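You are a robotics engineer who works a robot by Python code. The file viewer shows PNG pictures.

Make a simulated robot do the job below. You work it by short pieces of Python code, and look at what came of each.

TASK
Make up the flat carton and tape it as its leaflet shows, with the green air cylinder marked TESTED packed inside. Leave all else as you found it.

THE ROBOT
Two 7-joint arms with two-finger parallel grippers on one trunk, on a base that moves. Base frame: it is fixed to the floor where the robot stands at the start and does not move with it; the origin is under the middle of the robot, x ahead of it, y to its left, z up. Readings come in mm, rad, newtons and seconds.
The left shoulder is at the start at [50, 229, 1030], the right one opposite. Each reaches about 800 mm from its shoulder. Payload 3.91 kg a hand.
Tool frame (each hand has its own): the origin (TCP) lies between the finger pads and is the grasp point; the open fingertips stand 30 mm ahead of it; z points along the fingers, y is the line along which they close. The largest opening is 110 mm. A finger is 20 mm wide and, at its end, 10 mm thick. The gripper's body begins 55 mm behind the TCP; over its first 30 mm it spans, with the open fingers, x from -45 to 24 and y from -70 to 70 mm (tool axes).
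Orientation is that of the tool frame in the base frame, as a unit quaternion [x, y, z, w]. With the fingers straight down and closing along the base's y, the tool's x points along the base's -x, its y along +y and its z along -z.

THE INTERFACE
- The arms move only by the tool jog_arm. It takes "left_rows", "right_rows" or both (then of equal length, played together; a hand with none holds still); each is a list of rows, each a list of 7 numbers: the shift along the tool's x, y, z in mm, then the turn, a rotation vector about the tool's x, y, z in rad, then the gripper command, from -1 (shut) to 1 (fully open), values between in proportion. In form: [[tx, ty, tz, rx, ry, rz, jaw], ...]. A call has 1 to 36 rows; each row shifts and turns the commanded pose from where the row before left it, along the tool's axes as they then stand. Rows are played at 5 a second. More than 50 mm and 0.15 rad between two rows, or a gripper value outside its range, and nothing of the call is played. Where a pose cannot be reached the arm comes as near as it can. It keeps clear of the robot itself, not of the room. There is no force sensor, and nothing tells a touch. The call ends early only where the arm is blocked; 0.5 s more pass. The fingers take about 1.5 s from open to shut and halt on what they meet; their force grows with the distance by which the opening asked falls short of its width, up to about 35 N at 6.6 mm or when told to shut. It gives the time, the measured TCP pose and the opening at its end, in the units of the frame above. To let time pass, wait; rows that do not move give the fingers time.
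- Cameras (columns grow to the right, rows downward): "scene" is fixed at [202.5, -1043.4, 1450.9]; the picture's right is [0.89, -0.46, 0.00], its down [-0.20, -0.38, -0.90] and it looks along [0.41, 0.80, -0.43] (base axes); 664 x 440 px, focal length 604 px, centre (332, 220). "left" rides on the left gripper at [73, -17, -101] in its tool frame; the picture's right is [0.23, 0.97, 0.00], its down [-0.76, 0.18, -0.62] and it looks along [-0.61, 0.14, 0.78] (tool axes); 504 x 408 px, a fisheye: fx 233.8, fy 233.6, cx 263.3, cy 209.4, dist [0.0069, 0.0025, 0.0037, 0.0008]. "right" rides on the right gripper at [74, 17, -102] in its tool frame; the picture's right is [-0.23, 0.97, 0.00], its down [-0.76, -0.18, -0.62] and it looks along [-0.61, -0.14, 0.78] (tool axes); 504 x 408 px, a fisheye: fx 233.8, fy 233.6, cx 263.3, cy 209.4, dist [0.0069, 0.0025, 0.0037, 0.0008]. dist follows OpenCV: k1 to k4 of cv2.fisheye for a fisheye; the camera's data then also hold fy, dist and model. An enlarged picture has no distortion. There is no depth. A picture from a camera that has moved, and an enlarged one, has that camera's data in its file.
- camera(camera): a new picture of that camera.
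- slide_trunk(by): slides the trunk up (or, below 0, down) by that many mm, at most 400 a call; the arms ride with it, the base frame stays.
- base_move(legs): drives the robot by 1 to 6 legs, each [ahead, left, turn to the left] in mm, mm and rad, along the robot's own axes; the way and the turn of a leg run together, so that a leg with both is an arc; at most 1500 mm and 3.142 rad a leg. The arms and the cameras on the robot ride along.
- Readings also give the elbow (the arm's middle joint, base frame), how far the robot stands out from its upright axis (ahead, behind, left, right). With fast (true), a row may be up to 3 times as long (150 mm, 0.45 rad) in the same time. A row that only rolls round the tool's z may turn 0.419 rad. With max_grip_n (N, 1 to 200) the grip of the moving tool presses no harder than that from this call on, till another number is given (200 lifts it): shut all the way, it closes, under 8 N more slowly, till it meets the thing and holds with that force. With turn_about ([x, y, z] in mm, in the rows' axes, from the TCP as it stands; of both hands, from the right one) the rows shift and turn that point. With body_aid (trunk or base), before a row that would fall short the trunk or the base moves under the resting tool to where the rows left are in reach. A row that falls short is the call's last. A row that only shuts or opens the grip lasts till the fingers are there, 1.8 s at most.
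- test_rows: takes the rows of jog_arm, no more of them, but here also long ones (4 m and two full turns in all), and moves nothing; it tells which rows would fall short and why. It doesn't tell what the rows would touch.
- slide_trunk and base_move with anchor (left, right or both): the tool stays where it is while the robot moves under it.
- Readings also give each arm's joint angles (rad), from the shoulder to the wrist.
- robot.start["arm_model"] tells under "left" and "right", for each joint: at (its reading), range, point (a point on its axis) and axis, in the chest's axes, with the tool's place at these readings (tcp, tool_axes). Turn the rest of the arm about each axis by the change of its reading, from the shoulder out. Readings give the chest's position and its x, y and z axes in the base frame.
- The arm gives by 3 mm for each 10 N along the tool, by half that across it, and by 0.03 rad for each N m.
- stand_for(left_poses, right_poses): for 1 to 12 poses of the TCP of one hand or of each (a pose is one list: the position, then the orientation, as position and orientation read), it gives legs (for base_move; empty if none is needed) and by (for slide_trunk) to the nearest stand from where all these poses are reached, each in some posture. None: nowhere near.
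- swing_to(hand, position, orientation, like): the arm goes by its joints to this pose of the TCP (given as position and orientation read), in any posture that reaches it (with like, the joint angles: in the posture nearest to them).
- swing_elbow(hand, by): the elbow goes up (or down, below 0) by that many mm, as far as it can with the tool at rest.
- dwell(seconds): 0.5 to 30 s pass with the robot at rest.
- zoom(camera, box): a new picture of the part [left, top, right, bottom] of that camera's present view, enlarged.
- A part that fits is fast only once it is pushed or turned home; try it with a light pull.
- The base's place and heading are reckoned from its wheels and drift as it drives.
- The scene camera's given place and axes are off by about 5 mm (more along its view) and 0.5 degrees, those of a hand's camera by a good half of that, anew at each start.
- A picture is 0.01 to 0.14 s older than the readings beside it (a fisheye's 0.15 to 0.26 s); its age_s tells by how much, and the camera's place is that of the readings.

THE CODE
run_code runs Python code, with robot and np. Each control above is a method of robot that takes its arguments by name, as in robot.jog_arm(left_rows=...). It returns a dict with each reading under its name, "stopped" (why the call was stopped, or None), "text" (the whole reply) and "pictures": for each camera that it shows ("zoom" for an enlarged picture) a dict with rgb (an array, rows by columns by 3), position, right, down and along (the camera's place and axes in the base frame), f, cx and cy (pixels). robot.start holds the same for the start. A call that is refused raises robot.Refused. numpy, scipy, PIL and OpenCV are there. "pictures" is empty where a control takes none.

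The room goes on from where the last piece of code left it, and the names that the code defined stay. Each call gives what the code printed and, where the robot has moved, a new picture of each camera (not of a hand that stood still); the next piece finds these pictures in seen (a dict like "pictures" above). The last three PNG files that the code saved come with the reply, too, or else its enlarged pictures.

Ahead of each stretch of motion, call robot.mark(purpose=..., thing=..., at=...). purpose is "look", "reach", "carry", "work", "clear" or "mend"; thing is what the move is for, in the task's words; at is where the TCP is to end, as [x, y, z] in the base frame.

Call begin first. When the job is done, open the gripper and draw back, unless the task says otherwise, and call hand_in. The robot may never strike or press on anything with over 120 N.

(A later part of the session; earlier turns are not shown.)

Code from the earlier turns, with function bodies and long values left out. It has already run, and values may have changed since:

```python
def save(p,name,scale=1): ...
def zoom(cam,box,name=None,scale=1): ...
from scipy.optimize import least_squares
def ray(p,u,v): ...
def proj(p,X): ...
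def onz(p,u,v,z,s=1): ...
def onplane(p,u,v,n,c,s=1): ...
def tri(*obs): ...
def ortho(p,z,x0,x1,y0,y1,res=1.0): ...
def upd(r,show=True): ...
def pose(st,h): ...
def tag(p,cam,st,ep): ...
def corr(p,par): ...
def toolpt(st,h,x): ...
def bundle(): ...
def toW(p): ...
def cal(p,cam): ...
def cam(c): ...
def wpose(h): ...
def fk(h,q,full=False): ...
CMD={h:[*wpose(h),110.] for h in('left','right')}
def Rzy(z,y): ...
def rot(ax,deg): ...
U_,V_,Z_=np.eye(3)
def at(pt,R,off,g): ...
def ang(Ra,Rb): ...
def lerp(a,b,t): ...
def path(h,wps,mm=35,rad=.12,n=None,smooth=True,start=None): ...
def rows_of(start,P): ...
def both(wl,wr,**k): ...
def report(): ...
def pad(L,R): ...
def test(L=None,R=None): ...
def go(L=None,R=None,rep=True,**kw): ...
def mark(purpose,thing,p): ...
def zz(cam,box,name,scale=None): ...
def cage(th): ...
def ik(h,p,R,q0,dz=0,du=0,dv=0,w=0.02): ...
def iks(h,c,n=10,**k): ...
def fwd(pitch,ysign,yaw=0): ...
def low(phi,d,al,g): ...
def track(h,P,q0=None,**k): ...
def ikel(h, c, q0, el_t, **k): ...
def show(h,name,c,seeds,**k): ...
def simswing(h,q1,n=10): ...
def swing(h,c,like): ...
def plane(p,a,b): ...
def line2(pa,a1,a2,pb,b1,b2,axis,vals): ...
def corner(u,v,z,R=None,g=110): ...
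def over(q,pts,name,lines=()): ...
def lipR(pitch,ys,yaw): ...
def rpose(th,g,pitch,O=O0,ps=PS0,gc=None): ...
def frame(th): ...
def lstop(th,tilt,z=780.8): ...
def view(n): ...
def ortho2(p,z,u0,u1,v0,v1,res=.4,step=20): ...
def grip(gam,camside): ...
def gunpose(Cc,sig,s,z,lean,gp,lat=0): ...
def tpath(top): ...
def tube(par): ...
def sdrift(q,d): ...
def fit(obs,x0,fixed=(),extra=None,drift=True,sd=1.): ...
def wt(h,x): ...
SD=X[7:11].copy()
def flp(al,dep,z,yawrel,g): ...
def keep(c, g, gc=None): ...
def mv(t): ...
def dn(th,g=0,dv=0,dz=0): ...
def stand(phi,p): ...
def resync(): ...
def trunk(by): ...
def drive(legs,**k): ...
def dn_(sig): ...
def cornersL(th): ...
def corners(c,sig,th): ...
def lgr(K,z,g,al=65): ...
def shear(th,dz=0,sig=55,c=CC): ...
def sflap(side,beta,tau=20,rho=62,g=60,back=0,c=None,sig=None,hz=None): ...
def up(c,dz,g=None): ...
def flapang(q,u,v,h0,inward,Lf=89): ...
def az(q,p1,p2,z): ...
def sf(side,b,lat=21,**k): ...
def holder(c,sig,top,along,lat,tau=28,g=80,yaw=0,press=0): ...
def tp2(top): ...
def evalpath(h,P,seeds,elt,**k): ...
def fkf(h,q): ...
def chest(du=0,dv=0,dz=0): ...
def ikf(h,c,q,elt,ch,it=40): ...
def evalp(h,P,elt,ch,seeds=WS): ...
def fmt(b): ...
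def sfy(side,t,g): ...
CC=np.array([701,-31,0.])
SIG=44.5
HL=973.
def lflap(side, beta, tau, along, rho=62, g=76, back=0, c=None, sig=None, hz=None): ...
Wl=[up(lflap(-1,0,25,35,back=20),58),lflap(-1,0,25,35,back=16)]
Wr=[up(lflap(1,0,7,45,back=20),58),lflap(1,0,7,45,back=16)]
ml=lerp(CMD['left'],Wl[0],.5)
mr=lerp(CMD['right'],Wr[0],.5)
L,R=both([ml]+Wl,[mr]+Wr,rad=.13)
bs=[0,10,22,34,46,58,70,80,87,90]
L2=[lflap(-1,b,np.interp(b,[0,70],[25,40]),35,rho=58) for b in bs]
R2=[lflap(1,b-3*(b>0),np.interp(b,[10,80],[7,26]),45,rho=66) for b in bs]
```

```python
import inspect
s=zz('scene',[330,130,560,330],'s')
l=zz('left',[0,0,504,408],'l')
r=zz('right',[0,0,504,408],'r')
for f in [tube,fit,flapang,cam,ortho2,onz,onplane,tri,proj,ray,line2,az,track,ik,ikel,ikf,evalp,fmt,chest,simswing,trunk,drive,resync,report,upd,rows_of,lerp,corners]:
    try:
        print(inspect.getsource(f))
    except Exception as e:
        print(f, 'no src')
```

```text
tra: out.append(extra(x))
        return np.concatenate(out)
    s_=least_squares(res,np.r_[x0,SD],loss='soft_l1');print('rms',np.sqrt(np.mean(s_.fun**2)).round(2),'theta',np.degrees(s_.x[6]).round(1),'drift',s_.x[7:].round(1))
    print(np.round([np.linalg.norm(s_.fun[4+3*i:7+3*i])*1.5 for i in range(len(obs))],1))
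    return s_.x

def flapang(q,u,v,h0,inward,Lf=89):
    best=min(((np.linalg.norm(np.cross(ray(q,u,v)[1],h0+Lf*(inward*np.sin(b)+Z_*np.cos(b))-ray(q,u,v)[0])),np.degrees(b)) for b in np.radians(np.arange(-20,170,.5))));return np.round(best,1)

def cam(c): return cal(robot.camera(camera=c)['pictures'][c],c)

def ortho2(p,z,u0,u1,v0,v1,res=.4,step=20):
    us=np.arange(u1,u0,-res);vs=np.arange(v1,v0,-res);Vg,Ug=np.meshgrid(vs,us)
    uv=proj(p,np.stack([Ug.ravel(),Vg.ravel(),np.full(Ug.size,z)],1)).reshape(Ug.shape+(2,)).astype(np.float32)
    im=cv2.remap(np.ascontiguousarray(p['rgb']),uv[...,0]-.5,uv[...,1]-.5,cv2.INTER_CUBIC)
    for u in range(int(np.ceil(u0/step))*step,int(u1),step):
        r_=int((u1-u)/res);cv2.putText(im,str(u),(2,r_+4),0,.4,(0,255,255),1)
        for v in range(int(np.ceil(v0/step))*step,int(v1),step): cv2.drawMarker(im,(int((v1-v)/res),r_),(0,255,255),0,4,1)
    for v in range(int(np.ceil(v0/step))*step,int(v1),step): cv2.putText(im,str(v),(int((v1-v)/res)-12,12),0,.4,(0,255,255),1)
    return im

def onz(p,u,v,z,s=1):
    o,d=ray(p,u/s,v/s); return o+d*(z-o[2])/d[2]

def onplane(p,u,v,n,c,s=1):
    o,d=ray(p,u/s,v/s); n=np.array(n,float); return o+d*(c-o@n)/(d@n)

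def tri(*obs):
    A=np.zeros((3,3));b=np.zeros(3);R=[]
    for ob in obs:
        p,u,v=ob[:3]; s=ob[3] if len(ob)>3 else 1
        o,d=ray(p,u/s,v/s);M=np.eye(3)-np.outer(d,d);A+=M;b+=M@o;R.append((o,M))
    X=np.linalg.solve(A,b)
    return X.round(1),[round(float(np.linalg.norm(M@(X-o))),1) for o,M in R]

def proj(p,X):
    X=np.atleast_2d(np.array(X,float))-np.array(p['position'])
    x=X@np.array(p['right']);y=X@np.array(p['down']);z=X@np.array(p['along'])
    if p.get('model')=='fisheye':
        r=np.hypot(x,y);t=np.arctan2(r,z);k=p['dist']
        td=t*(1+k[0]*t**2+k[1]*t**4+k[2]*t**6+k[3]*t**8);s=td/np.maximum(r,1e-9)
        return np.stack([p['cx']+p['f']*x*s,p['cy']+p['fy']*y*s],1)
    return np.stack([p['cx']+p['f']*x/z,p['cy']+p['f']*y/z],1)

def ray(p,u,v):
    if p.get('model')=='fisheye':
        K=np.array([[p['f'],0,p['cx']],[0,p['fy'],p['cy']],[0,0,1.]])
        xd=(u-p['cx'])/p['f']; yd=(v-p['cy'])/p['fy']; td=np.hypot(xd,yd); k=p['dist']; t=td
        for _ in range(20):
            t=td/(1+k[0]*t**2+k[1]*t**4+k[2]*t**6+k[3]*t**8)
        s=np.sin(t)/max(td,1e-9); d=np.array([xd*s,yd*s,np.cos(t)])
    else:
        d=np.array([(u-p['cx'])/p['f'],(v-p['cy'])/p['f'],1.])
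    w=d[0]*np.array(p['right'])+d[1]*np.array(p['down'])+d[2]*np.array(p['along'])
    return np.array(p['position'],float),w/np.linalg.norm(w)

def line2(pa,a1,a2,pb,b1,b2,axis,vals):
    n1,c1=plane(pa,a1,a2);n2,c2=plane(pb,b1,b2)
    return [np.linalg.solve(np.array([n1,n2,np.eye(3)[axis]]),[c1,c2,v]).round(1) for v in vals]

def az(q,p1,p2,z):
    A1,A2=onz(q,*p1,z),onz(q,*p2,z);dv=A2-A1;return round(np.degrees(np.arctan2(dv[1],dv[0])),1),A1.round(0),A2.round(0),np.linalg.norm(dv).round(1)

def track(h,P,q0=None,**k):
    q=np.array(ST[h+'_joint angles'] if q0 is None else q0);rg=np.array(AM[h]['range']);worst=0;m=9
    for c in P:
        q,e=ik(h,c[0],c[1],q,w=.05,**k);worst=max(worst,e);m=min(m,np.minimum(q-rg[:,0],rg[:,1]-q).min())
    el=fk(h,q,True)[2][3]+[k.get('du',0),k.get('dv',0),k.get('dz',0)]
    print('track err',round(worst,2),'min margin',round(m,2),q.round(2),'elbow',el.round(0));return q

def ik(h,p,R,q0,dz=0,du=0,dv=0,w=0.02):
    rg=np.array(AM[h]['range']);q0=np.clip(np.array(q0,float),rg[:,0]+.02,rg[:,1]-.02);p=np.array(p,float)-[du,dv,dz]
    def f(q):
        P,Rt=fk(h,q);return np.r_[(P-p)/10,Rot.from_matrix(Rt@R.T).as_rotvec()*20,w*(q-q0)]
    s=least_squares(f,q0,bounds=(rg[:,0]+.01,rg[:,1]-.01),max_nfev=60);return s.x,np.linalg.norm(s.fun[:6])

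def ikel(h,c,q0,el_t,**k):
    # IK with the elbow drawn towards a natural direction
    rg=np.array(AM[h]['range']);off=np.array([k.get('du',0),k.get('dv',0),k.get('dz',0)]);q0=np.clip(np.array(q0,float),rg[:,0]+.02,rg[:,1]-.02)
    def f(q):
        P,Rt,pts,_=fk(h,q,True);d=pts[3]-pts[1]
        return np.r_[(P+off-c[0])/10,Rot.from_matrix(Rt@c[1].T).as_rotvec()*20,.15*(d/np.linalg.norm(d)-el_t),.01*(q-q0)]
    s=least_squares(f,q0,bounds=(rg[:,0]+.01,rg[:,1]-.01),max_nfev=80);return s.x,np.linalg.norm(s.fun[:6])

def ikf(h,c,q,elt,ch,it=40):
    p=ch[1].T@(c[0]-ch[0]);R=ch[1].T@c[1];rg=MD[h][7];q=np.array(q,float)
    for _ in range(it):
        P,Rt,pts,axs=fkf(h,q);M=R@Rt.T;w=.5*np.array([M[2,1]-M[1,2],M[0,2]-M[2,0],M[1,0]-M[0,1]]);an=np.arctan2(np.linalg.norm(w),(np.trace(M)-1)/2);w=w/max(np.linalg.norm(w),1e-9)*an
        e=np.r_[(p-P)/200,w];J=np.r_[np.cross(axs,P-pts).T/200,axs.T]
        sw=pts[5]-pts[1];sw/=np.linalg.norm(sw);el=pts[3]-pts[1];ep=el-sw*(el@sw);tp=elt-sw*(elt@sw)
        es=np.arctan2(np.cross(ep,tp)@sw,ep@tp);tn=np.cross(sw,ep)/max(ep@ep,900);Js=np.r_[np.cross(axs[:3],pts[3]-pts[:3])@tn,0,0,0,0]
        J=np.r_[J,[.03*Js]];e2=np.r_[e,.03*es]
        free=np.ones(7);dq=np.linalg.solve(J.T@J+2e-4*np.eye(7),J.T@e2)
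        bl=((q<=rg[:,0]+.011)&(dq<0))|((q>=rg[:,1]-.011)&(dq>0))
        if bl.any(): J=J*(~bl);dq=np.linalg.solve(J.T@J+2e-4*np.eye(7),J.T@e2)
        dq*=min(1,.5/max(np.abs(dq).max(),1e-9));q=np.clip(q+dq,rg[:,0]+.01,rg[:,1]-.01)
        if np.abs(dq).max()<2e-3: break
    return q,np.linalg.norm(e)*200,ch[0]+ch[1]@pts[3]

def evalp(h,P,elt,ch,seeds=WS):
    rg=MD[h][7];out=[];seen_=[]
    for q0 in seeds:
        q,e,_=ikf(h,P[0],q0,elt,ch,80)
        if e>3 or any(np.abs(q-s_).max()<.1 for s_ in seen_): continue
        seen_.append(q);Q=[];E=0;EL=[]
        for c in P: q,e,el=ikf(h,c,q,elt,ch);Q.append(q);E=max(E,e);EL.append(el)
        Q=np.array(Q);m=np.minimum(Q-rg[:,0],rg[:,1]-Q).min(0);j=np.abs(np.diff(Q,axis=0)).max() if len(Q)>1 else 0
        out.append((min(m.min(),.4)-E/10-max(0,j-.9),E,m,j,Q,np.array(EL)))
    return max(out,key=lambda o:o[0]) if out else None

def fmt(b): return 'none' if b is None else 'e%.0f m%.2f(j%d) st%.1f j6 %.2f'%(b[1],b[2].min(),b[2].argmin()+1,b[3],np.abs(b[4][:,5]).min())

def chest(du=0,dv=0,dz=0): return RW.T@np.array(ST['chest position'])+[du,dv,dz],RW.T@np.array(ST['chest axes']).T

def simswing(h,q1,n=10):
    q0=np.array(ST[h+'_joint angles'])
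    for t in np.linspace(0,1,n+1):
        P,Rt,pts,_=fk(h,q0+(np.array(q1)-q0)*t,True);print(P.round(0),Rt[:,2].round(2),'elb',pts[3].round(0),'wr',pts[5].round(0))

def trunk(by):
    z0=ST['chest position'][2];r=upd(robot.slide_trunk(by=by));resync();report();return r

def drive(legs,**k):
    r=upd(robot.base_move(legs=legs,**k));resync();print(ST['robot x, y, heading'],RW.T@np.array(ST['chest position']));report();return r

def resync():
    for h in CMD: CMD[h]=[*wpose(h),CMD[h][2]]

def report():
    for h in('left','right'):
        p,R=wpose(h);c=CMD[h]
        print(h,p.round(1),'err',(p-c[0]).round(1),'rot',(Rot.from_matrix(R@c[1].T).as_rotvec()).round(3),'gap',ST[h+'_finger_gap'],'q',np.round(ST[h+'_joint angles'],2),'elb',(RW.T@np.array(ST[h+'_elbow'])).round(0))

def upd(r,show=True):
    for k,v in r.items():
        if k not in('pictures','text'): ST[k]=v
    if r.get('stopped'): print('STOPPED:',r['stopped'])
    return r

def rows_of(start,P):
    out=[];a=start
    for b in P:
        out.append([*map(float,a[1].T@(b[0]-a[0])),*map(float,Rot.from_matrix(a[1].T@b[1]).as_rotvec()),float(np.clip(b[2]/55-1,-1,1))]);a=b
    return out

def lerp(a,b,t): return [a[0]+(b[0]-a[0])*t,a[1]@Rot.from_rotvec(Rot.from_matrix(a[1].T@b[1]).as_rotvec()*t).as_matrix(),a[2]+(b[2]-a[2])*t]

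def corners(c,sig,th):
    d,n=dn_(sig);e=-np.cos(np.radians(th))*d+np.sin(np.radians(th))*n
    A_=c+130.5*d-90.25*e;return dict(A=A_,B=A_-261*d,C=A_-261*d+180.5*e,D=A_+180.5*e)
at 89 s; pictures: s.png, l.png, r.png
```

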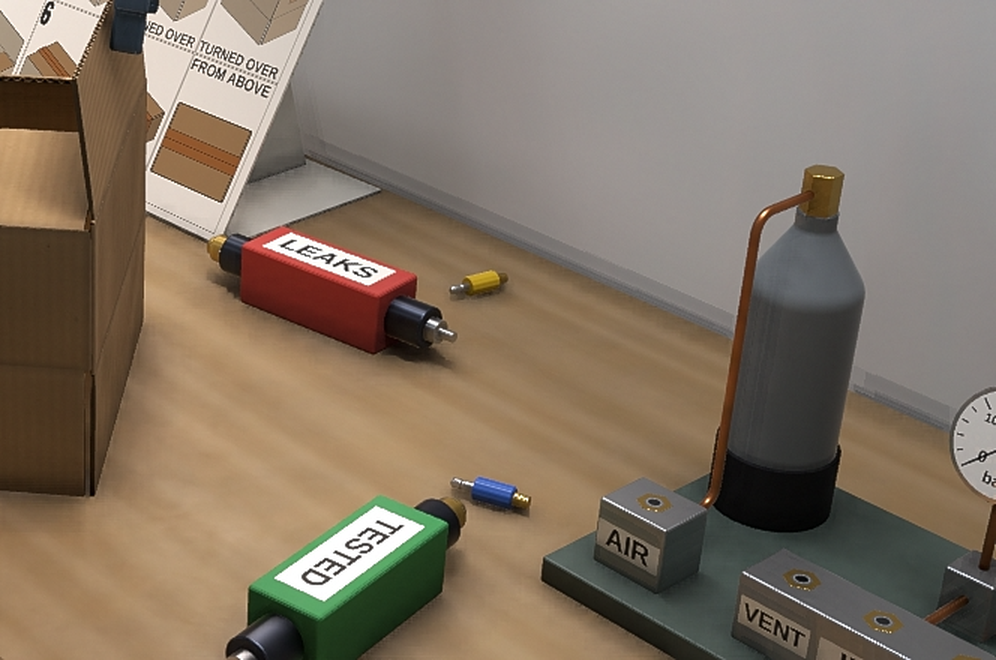

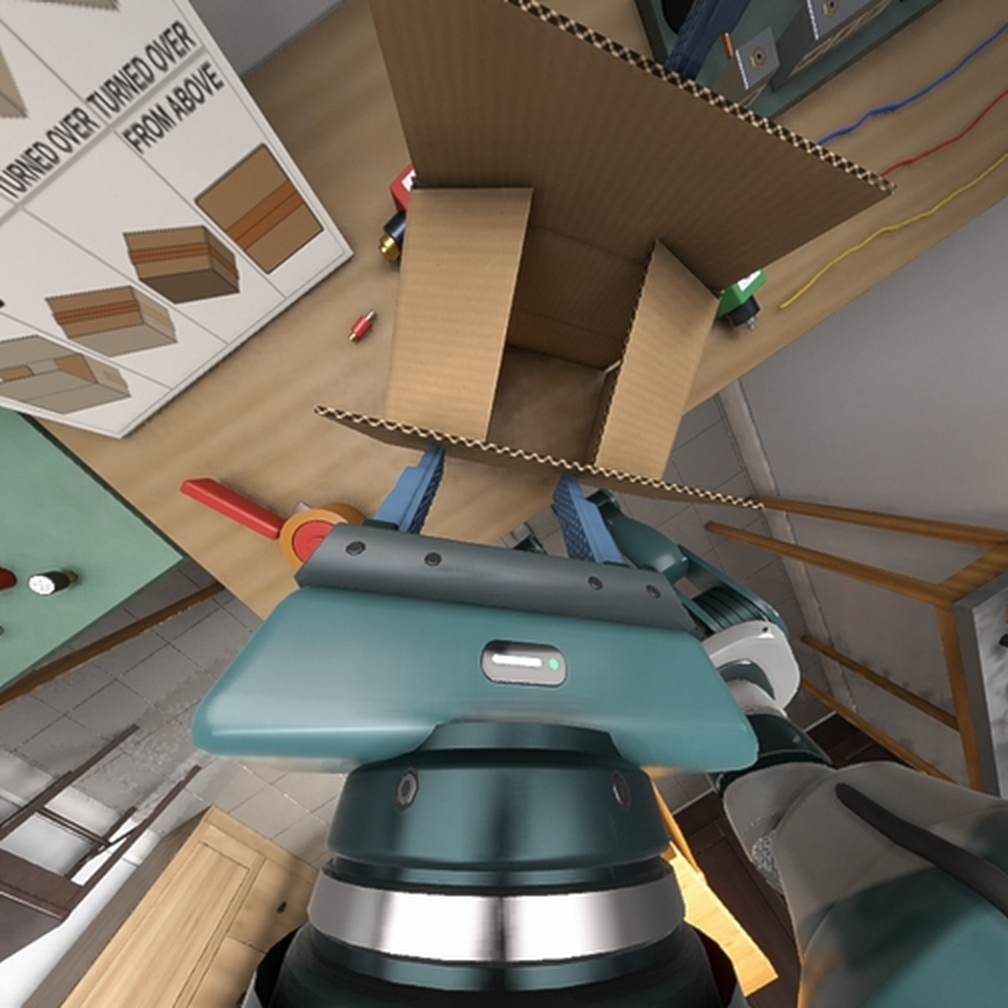

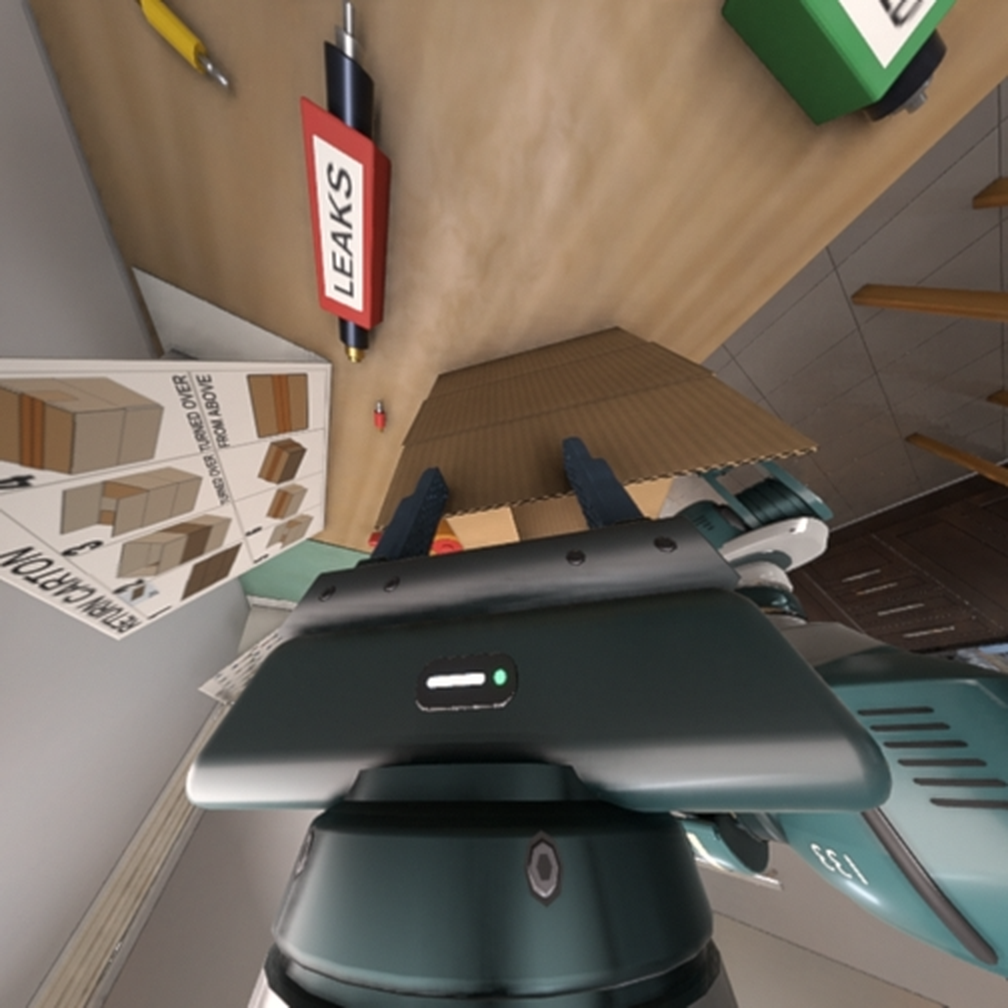

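```python
def boxlines(c,sig,zs=(780,870,971),th=90):
    K=corners(np.r_[c[:2],0],sig,th);L=[]
    for z in zs:
        for a,b in('AB','BC','CD','DA'): L.append((K[a]+Z_*z,K[b]+Z_*z))
    for a in 'ABCD': L.append((K[a]+Z_*zs[0],K[a]+Z_*zs[-1]))
    return L
s=zz('scene',[200,90,440,330],'s')
over(s,[],'s',boxlines(CC,SIG))
over(l,[],'l',boxlines(CC,SIG))
over(r,[],'r',boxlines(CC,SIG))
```

```text
at 89 s; pictures: s.png, l.png, r.png
```

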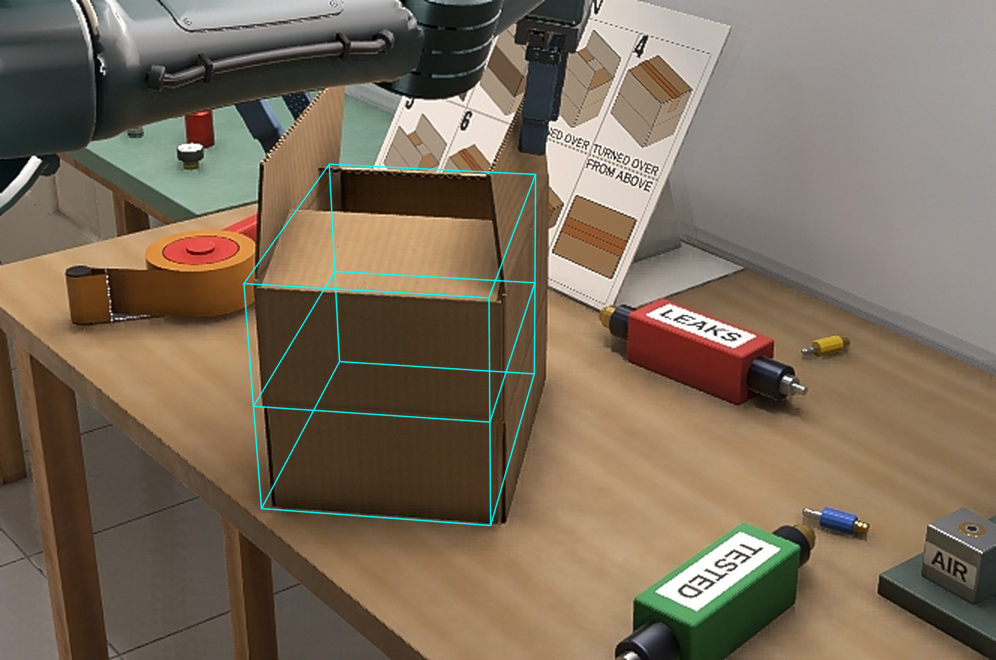

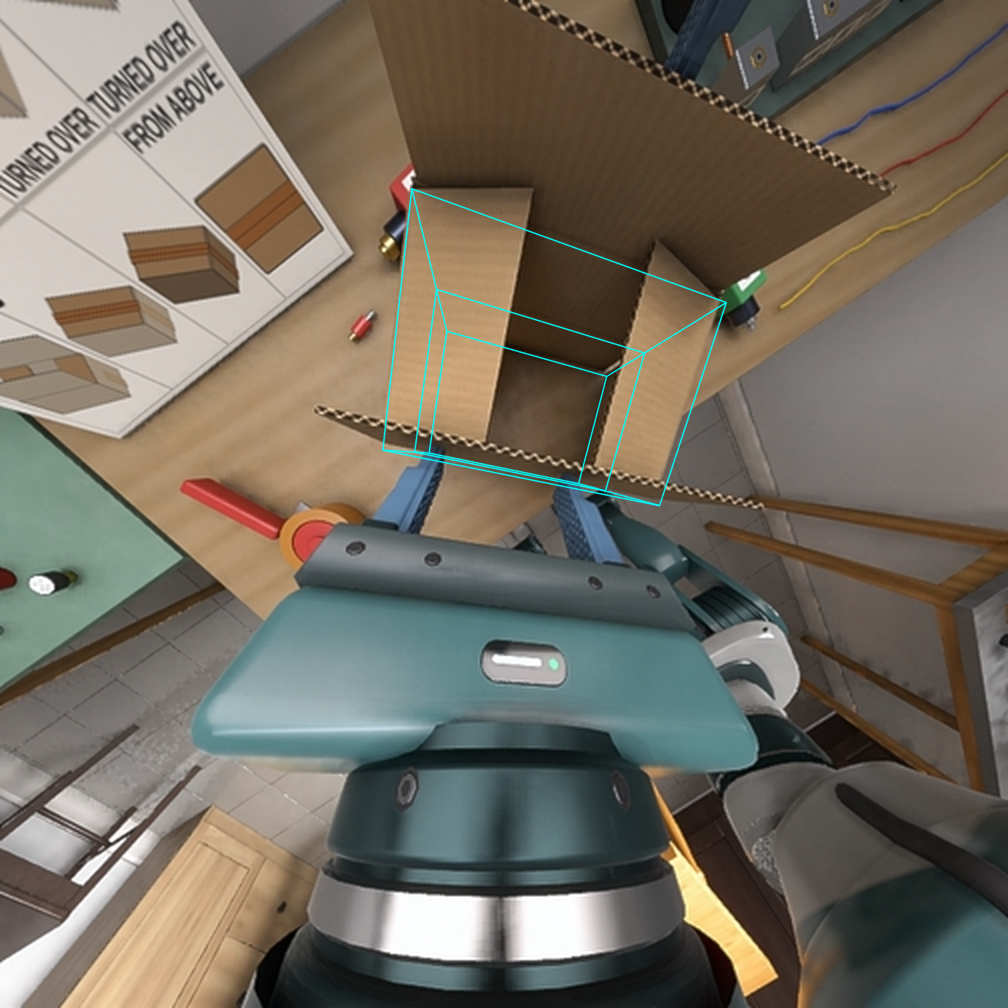

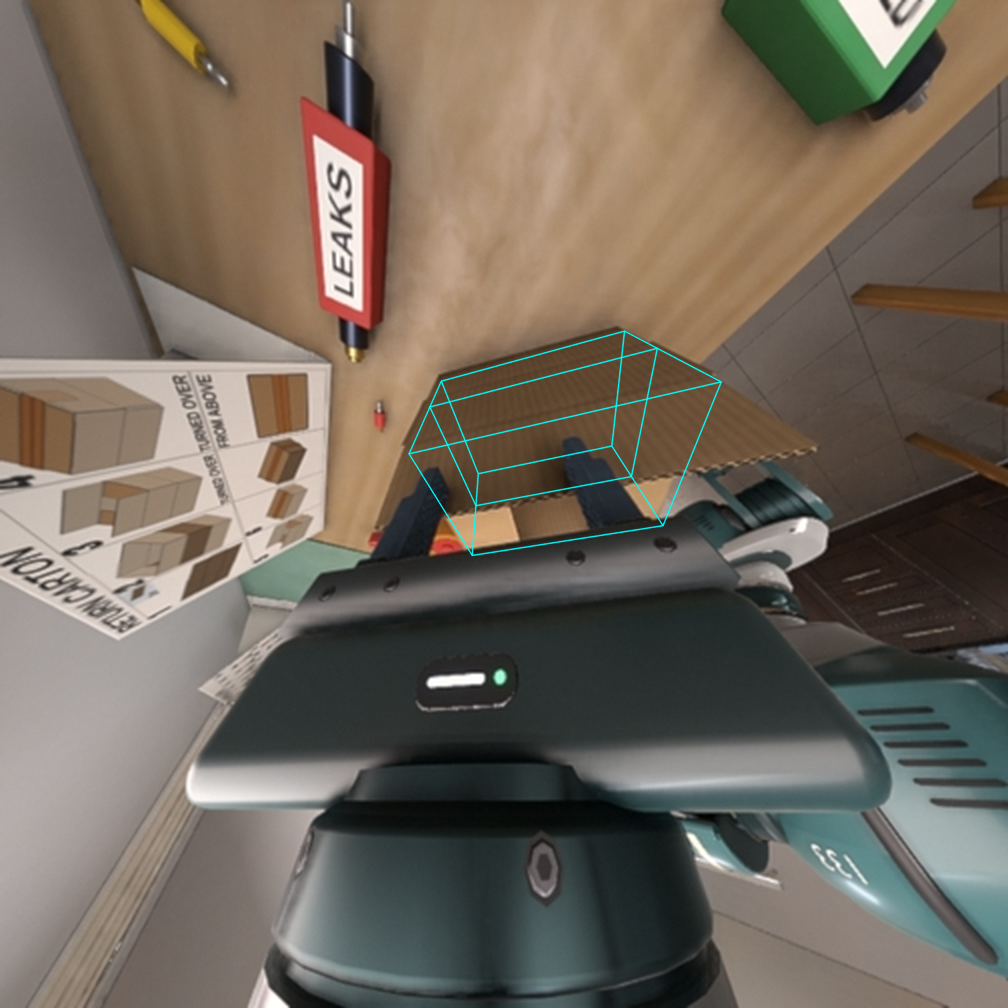

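```python
def bfit(obs,c0,sig0,th0=90,freeth=True):
    # obs: (q,u,v,corner,z,out_d,out_n)
    def P(x,k,z,od,on):
        K=corners(np.r_[x[:2],0],x[2],x[3]);d,n=dn_(x[2])
        return K[k]+Z_*z+d*od*(1 if k in'AD' else -1)+n*on*(1 if k in'CD' else -1)
    def res(x):
        out=[(x[4:8]-SD)/np.array([4,4,.4,1.]),[(x[3]-th0)/(2 if freeth else .01)]]
        for q,u,v,k,z,od,on in obs:
            qq=sdrift(q,x[4:8]) if q['cam']=='scene' else q
            o,d=ray(qq,u,v);out.append(np.cross(d,P(x,k,z,od,on)-o)/1.5)
        return np.concatenate(out)
    s_=least_squares(res,np.r_[c0[:2],sig0,th0,SD],loss='soft_l1')
    print(s_.x.round(1),np.round([np.linalg.norm(s_.fun[5+3*i:8+3*i])*1.5 for i in range(len(obs))],1));return s_.x
x=bfit([(l,722,292,'C',973,0,0),(l,413,187,'D',973,0,0),(r,617,327,'C',780,-3,3),(r,438,375,'D',780,-3,3),(r,711,374,'C',971,0,3),(r,403,443,'D',971,0,3),
 (s,275,506,'B',780,3,-3),(s,503,522,'C',780,-3,3),(s,255,286,'B',971,3,3),(s,502,299,'C',971,3,3),(s,546,380,'D',780,-3,3)],CC,SIG)
print(tri((l,893,189),(r,818,449),(sdrift(s,x[4:8]),493,173)),tri((l,763,505),(sdrift(s,x[4:8]),261,164)),tri((l,315,408),(sdrift(s,x[4:8]),342,88)))
```

```text
[709.7 -28.4  44.3  88.4  -0.9   4.3   0.2   1.9] [2.6 7.  1.5 1.4 3.4 5.5 1.  1.9 3.7 1.3 3.4]
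(array([ 677.5, -178.5, 1061.1]), [3.0, 1.7, 3.1]) (array([ 564. ,  -60.3, 1061.2]), [1.9, 1.9]) (array([ 745.5,  119.7, 1041.3]), [4.2, 4.2])
at 89 s; pictures: none, as the robot has not moved
```

```python
CC=np.array([709.,-29,0]);SIG=44.3;d_,n_=dn_(SIG)
s2=zz('scene',[270,20,410,160],'s2')
over(s2,[wt('right',[74,17,-102]),wt('right',[0,43,30]),wt('right',[24,70,-55]),wt('right',[-45,70,-55]),wt('right',[0,0,-190])],'s2')
```

```text
at 89 s; pictures: s2.png
```

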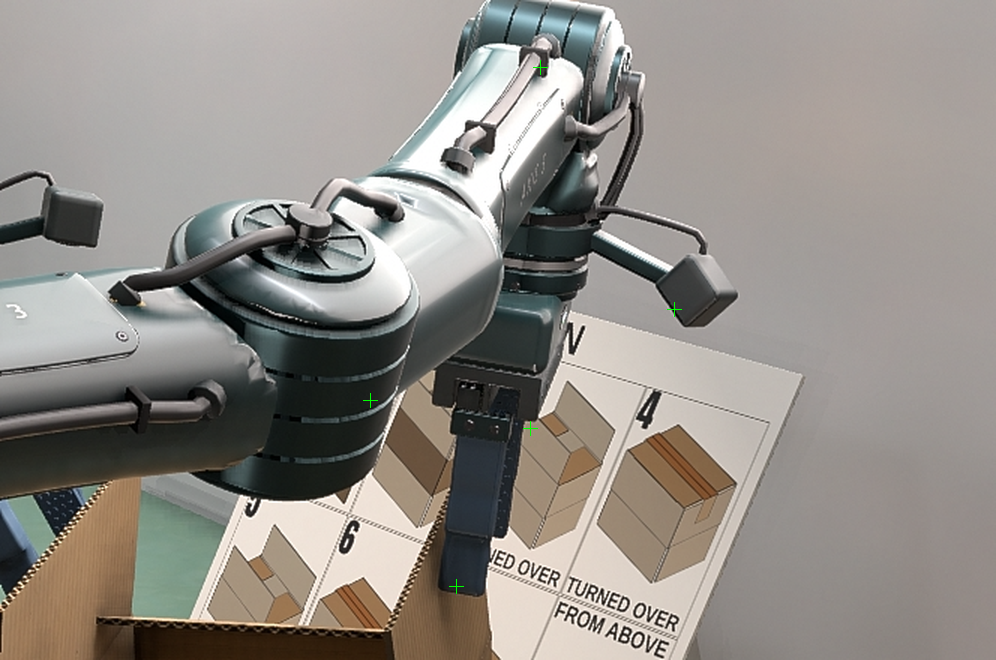

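```python
R0=Rzy(-Z_,-d_)
pr=[CC+40*n_+Z_*994,R0,100]
c0=CMD['right']
w=[[c0[0]+[-2,2,28],lerp(c0,pr,.3)[1],84],[CC+78*n_+Z_*1110,lerp(c0,pr,.6)[1],92],[CC+46*n_+Z_*1098,R0,100],[CC+40*n_+Z_*1045,R0,100]]
P=path('right',w,mm=30)
P+=path('right',[pr],mm=16,start=P[-1])
test(R=P);track('right',P)
for p in P: print(((p[0]-CC)@n_).round(0),((p[0]-CC)@d_).round(0),p[0][2].round(0))
```

```text
every row is in reach
track err 0.0 min margin 0.13 [ 1.33  0.21 -1.3   1.26  1.27 -1.7  -1.34] elbow [ 559. -298. 1153.]
100.0 33.0 1096.0
89.0 15.0 1107.0
70.0 -3.0 1109.0
46.0 0.0 1097.0
42.0 -0.0 1077.0
40.0 -0.0 1045.0
40.0 -0.0 1032.0
40.0 -0.0 1020.0
40.0 -0.0 1007.0
40.0 -0.0 994.0
at 89 s; pictures: scene
```

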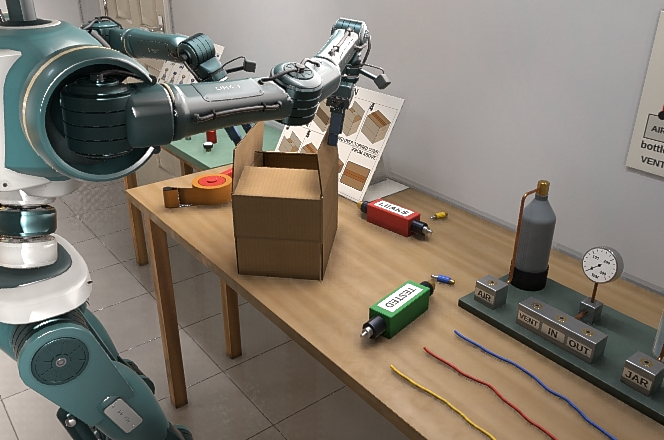

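```python
mark('work','carton short flaps (hold down)',pr)
go(R=P)
s=zz('scene',[200,90,440,330],'s');l=zz('left',[0,0,504,408],'l')
over(l,[],'l',boxlines(CC,SIG,(780,972)))
```

```text
left [ 654.    64.6 1049.9] err [ 0.8 -0.9  0. ] rot [-0.01  -0.013  0.001] gap 76.8 q [ 1.52  0.8  -1.53  2.1  -1.84  1.16  0.55] elb [ 489.  412. 1211.]
right [736.  -55.7 995.2] err [-0.9  1.9  1.2] rot [0.012 0.014 0.001] gap 99.5 q [ 1.37  0.22 -1.37  1.26  1.35 -1.66 -1.33] elb [ 565. -301. 1164.]
at 92 s; pictures: scene, right, s.png, l.png
```

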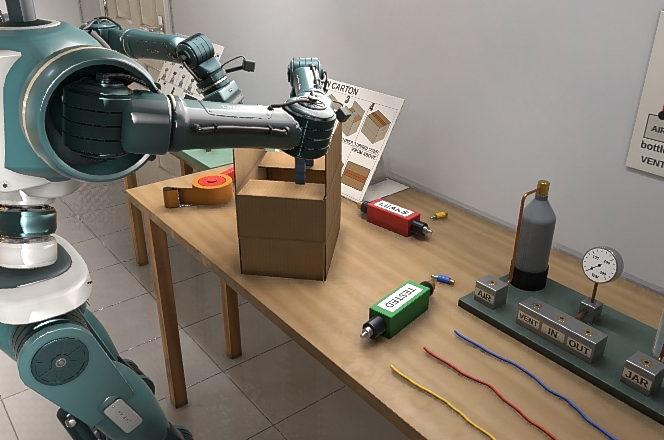

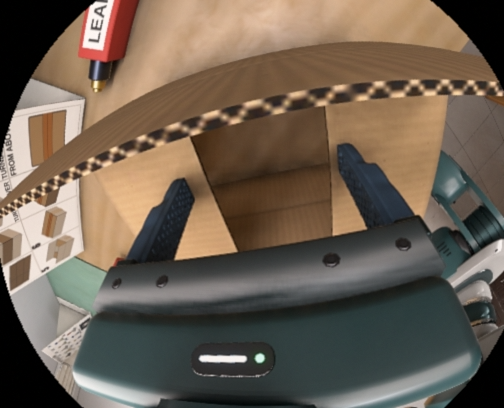

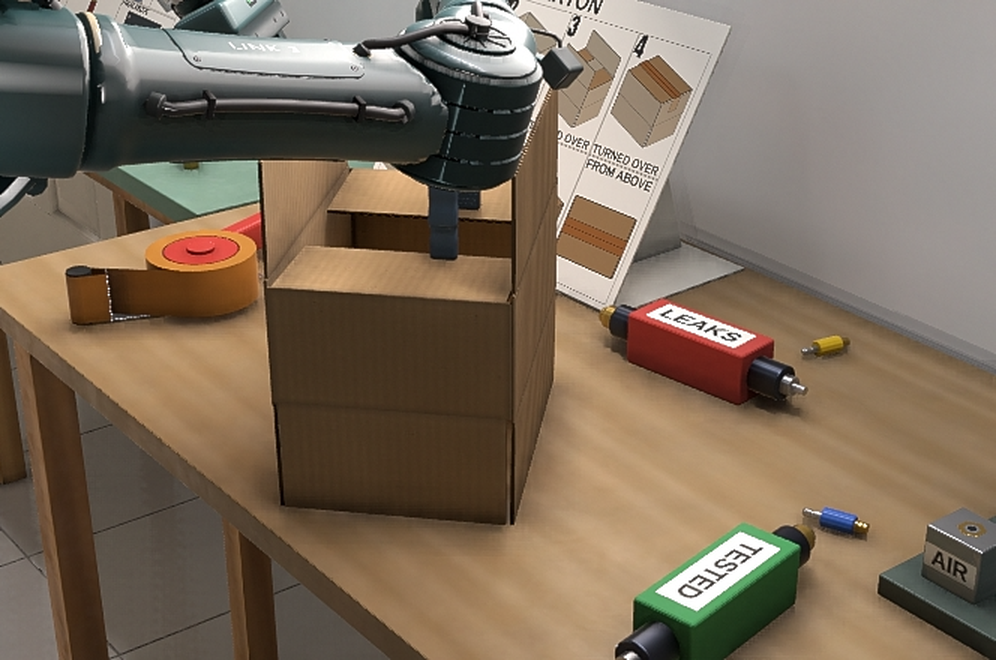

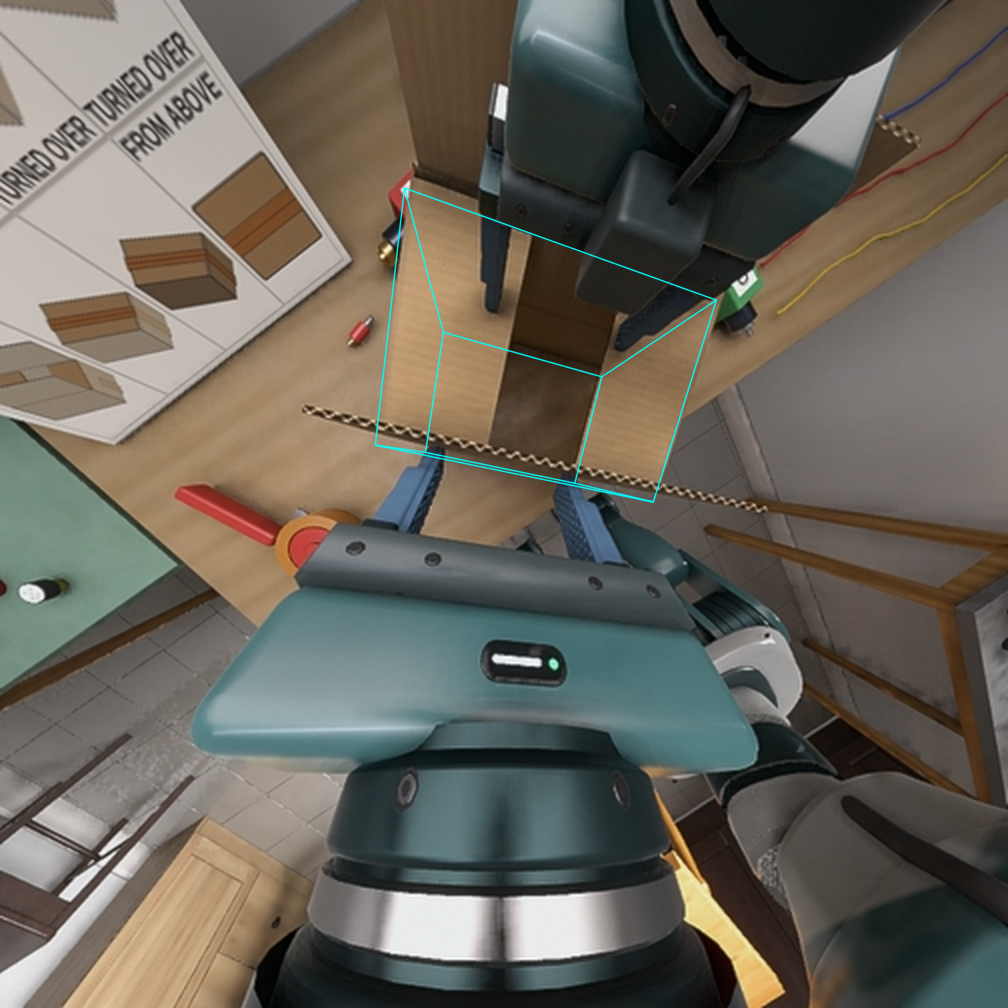

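```python
r=zz('right',[0,0,504,408],'r')
x=bfit([(l,412,177,'D',973,0,0),(s,283,504,'B',780,3,-3),(s,512,523,'C',780,-3,3),(s,267,287,'B',971,3,3),(s,513,301,'C',971,3,3),(s,554,382,'D',780,-3,3)],CC,SIG)
S_=sdrift(s,x[4:8])
print(tri((l,917,142),(S_,514,176)),tri((l,767,510),(S_,260,163)))
l=zz('left',[0,0,504,408],'l')
over(l,[],'l',boxlines(x[:2],x[2],(780,972),x[3]));over(r,[],'r',boxlines(x[:2],x[2],(780,972),x[3]))
for h in CMD:
    t=wt(h,[0,0,30]);print(h,((t-np.r_[x[:2],0])@n_).round(1),((t-np.r_[x[:2],0])@d_).round(1),t[2].round(1))
```

```text
[713.6 -34.4  44.3  87.5  -2.    3.9   0.2   1.8] [0.5 3.  2.4 5.1 1.1 4.1]
(array([ 686.7, -192.1, 1064.1]), [0.8, 0.8]) (array([ 560.2,  -62.2, 1063.1]), [0.9, 0.9])
left -98.3 26.4 1023.5
right 30.4 1.1 965.2
at 92 s; pictures: l.png, r.png
```

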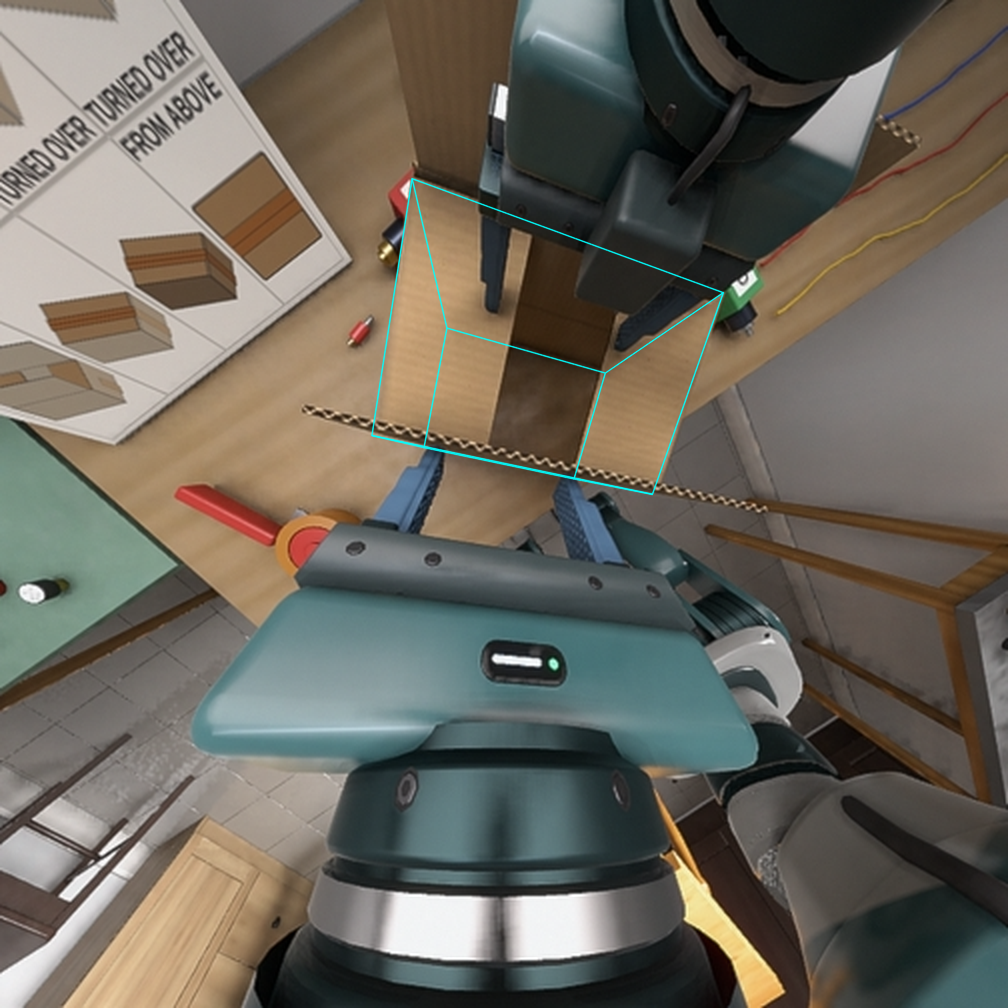

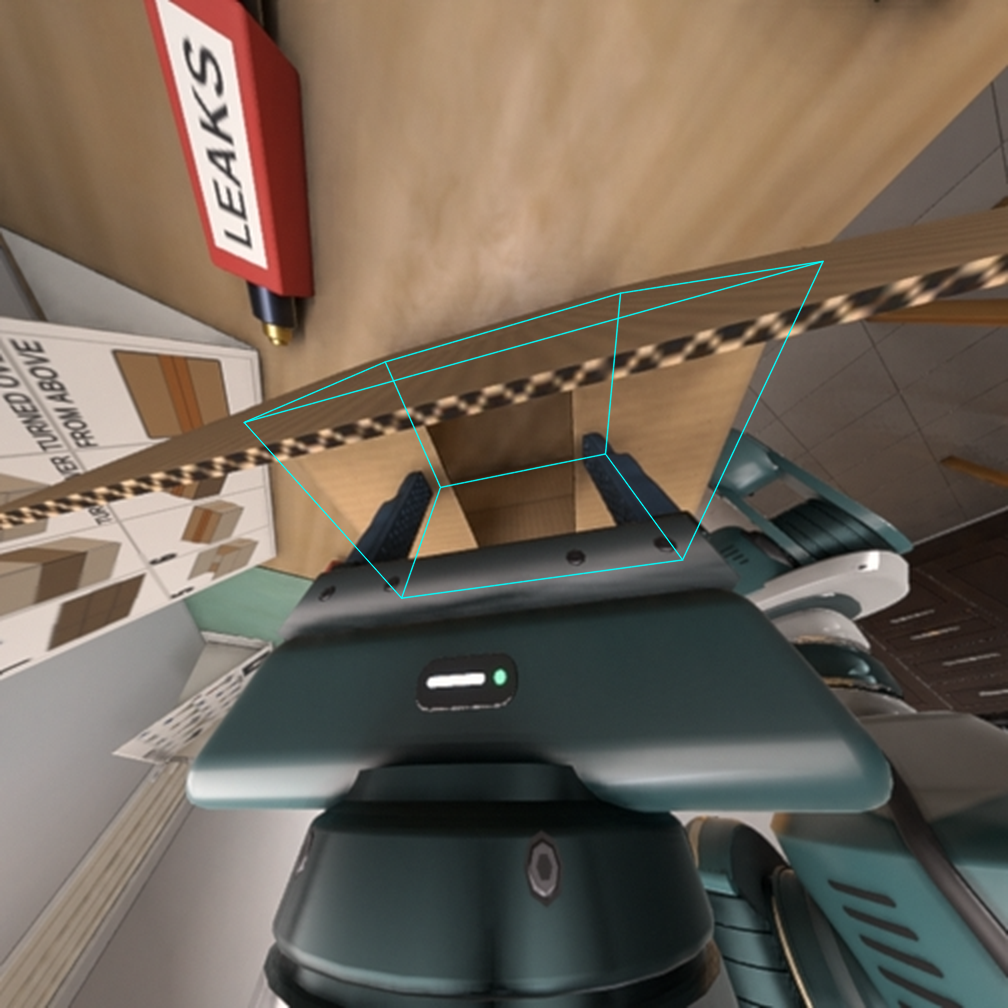

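```python
CC=np.array([713.6,-34.4,0]);SIG=44.3;d_,n_=dn_(SIG)
P=[lflap(-1,0,27,27,56,back=3),lflap(-1,2,27,27,60,back=1)]
P+=[lflap(-1,b,27+13*b/90,27,60) for b in np.linspace(9,91,13)]
test(L=P);track('left',P)
mark('work','carton long flap (fold)',P[-1])
go(L=P)
s=zz('scene',[200,90,440,330],'s');l=zz('left',[0,0,504,408],'l')
over(l,[],'l',boxlines(CC,SIG,(780,974)))
```

```text
every row is in reach
track err 0.0 min margin 0.41 [ 1.36  0.7  -1.56  1.96 -2.15  0.91  0.61] elbow [ 506.  388. 1170.]
left [ 699.7   18.7 1005.5] err [ 1.3 -1.2  1. ] rot [-0.003 -0.009 -0.004] gap 76.8 q [ 1.35  0.7  -1.56  1.96 -2.16  0.9   0.61] elb [ 505.  388. 1168.]
right [735.7 -55.5 995. ] err [-1.2  2.1  1. ] rot [0.011 0.012 0.001] gap 100.2 q [ 1.36  0.22 -1.37  1.26  1.35 -1.65 -1.33] elb [ 562. -303. 1164.]
at 95 s; pictures: scene, left, s.png, l.png
```

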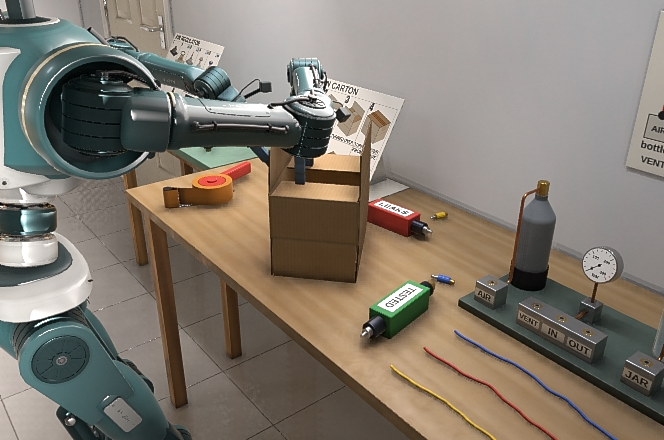

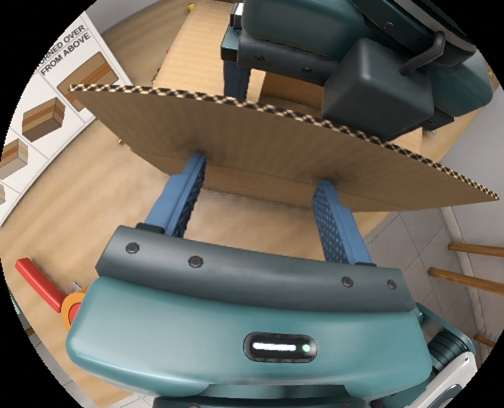

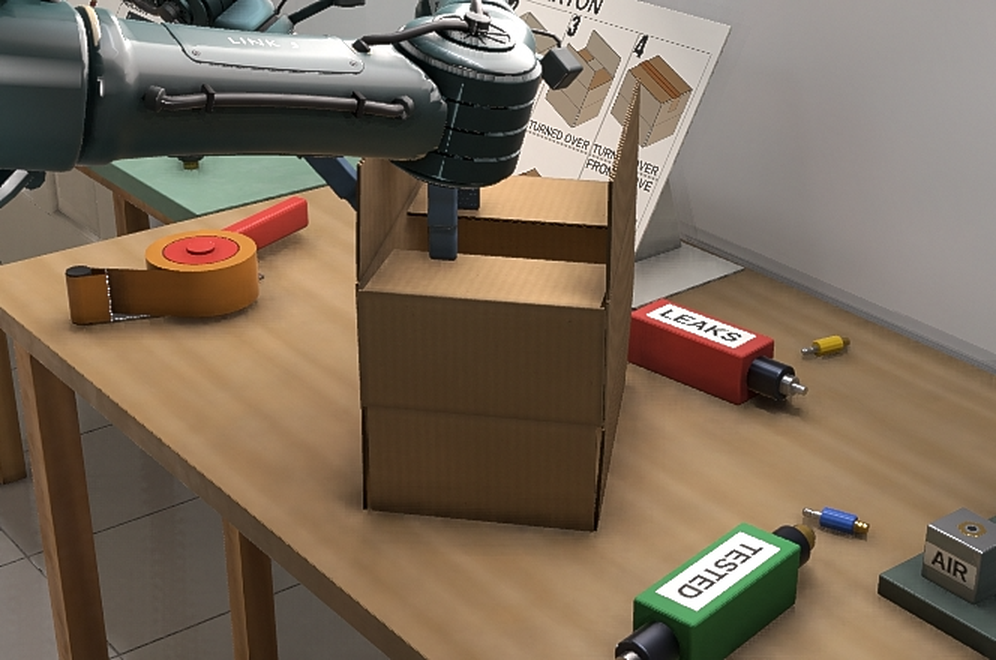

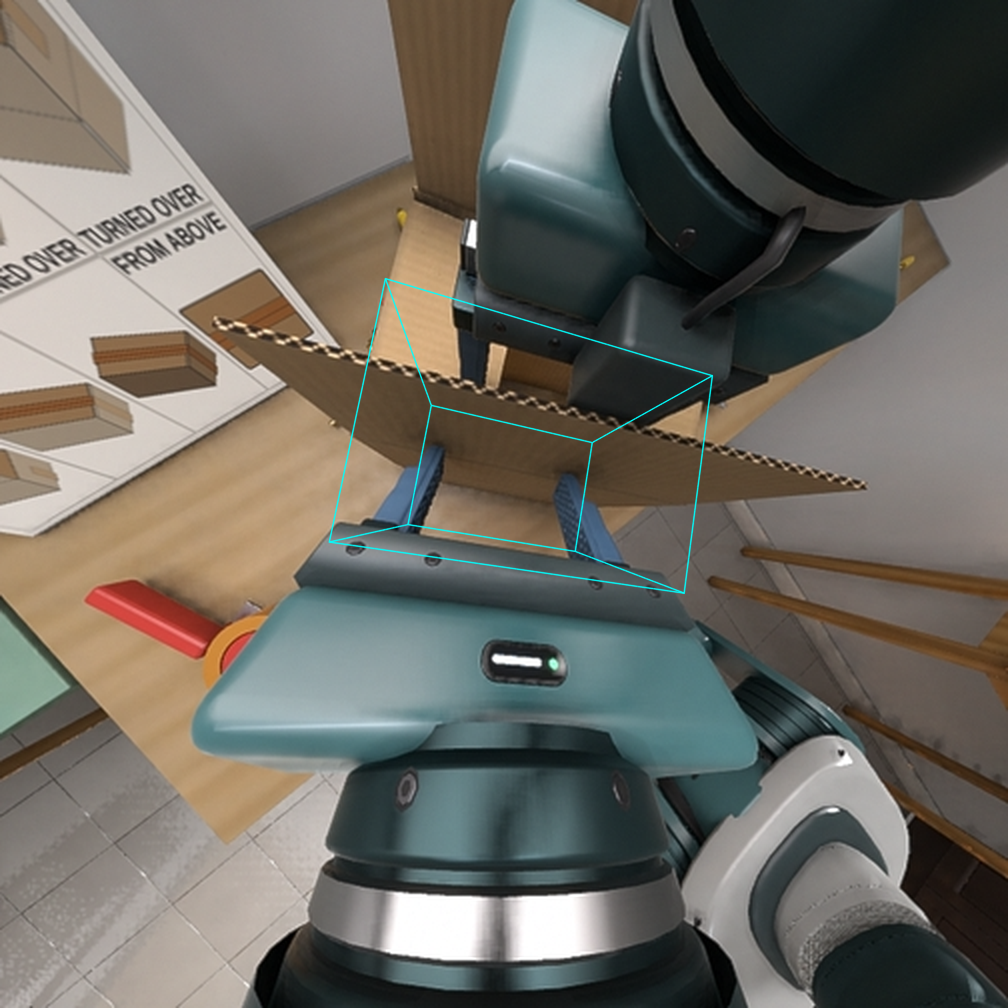

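```python
a=zz('scene',[262,160,322,220],'a');b=zz('scene',[325,160,385,220],'b');r=zz('right',[0,0,504,408],'r')
x=bfit([(l,413,189,'D',973,0,0),(s,367,509,'B',780,3,-3),(s,595,529,'C',780,-3,3),(s,358,290,'B',971,3,3),(s,606,308,'C',971,3,3)],CC+70*n_,SIG)
S_=sdrift(s,x[4:8])
print(tri((l,866,486),(S_,359,165)))
print(corners(np.r_[x[:2],0],x[2],x[3]))
for h in CMD:
    t=wt(h,[0,0,30]);print(h,((t-np.r_[x[:2],0])@n_).round(1),((t-np.r_[x[:2],0])@d_).round(1),t[2].round(1))
over(r,[],'r',boxlines(x[:2],x[2],(780,972),x[3]))
```

```text
[761.  -81.8  42.6  88.4  -5.    4.7   0.1   1.8] [0.7 2.1 3.6 6.  1.6]
(array([ 614.9, -104.7, 1061.8]), [3.3, 3.3])
{'A': array([797.951,  74.703,   0.   ]), 'B': array([ 605.801, -101.93 ,    0.   ]), 'C': array([ 724.087, -238.271,    0.   ]), 'D': array([916.237, -61.637,   0.   ])}
left -95.2 26.3 982.7
right -36.9 0.2 965.0
at 95 s; pictures: a.png, b.png, r.png
```

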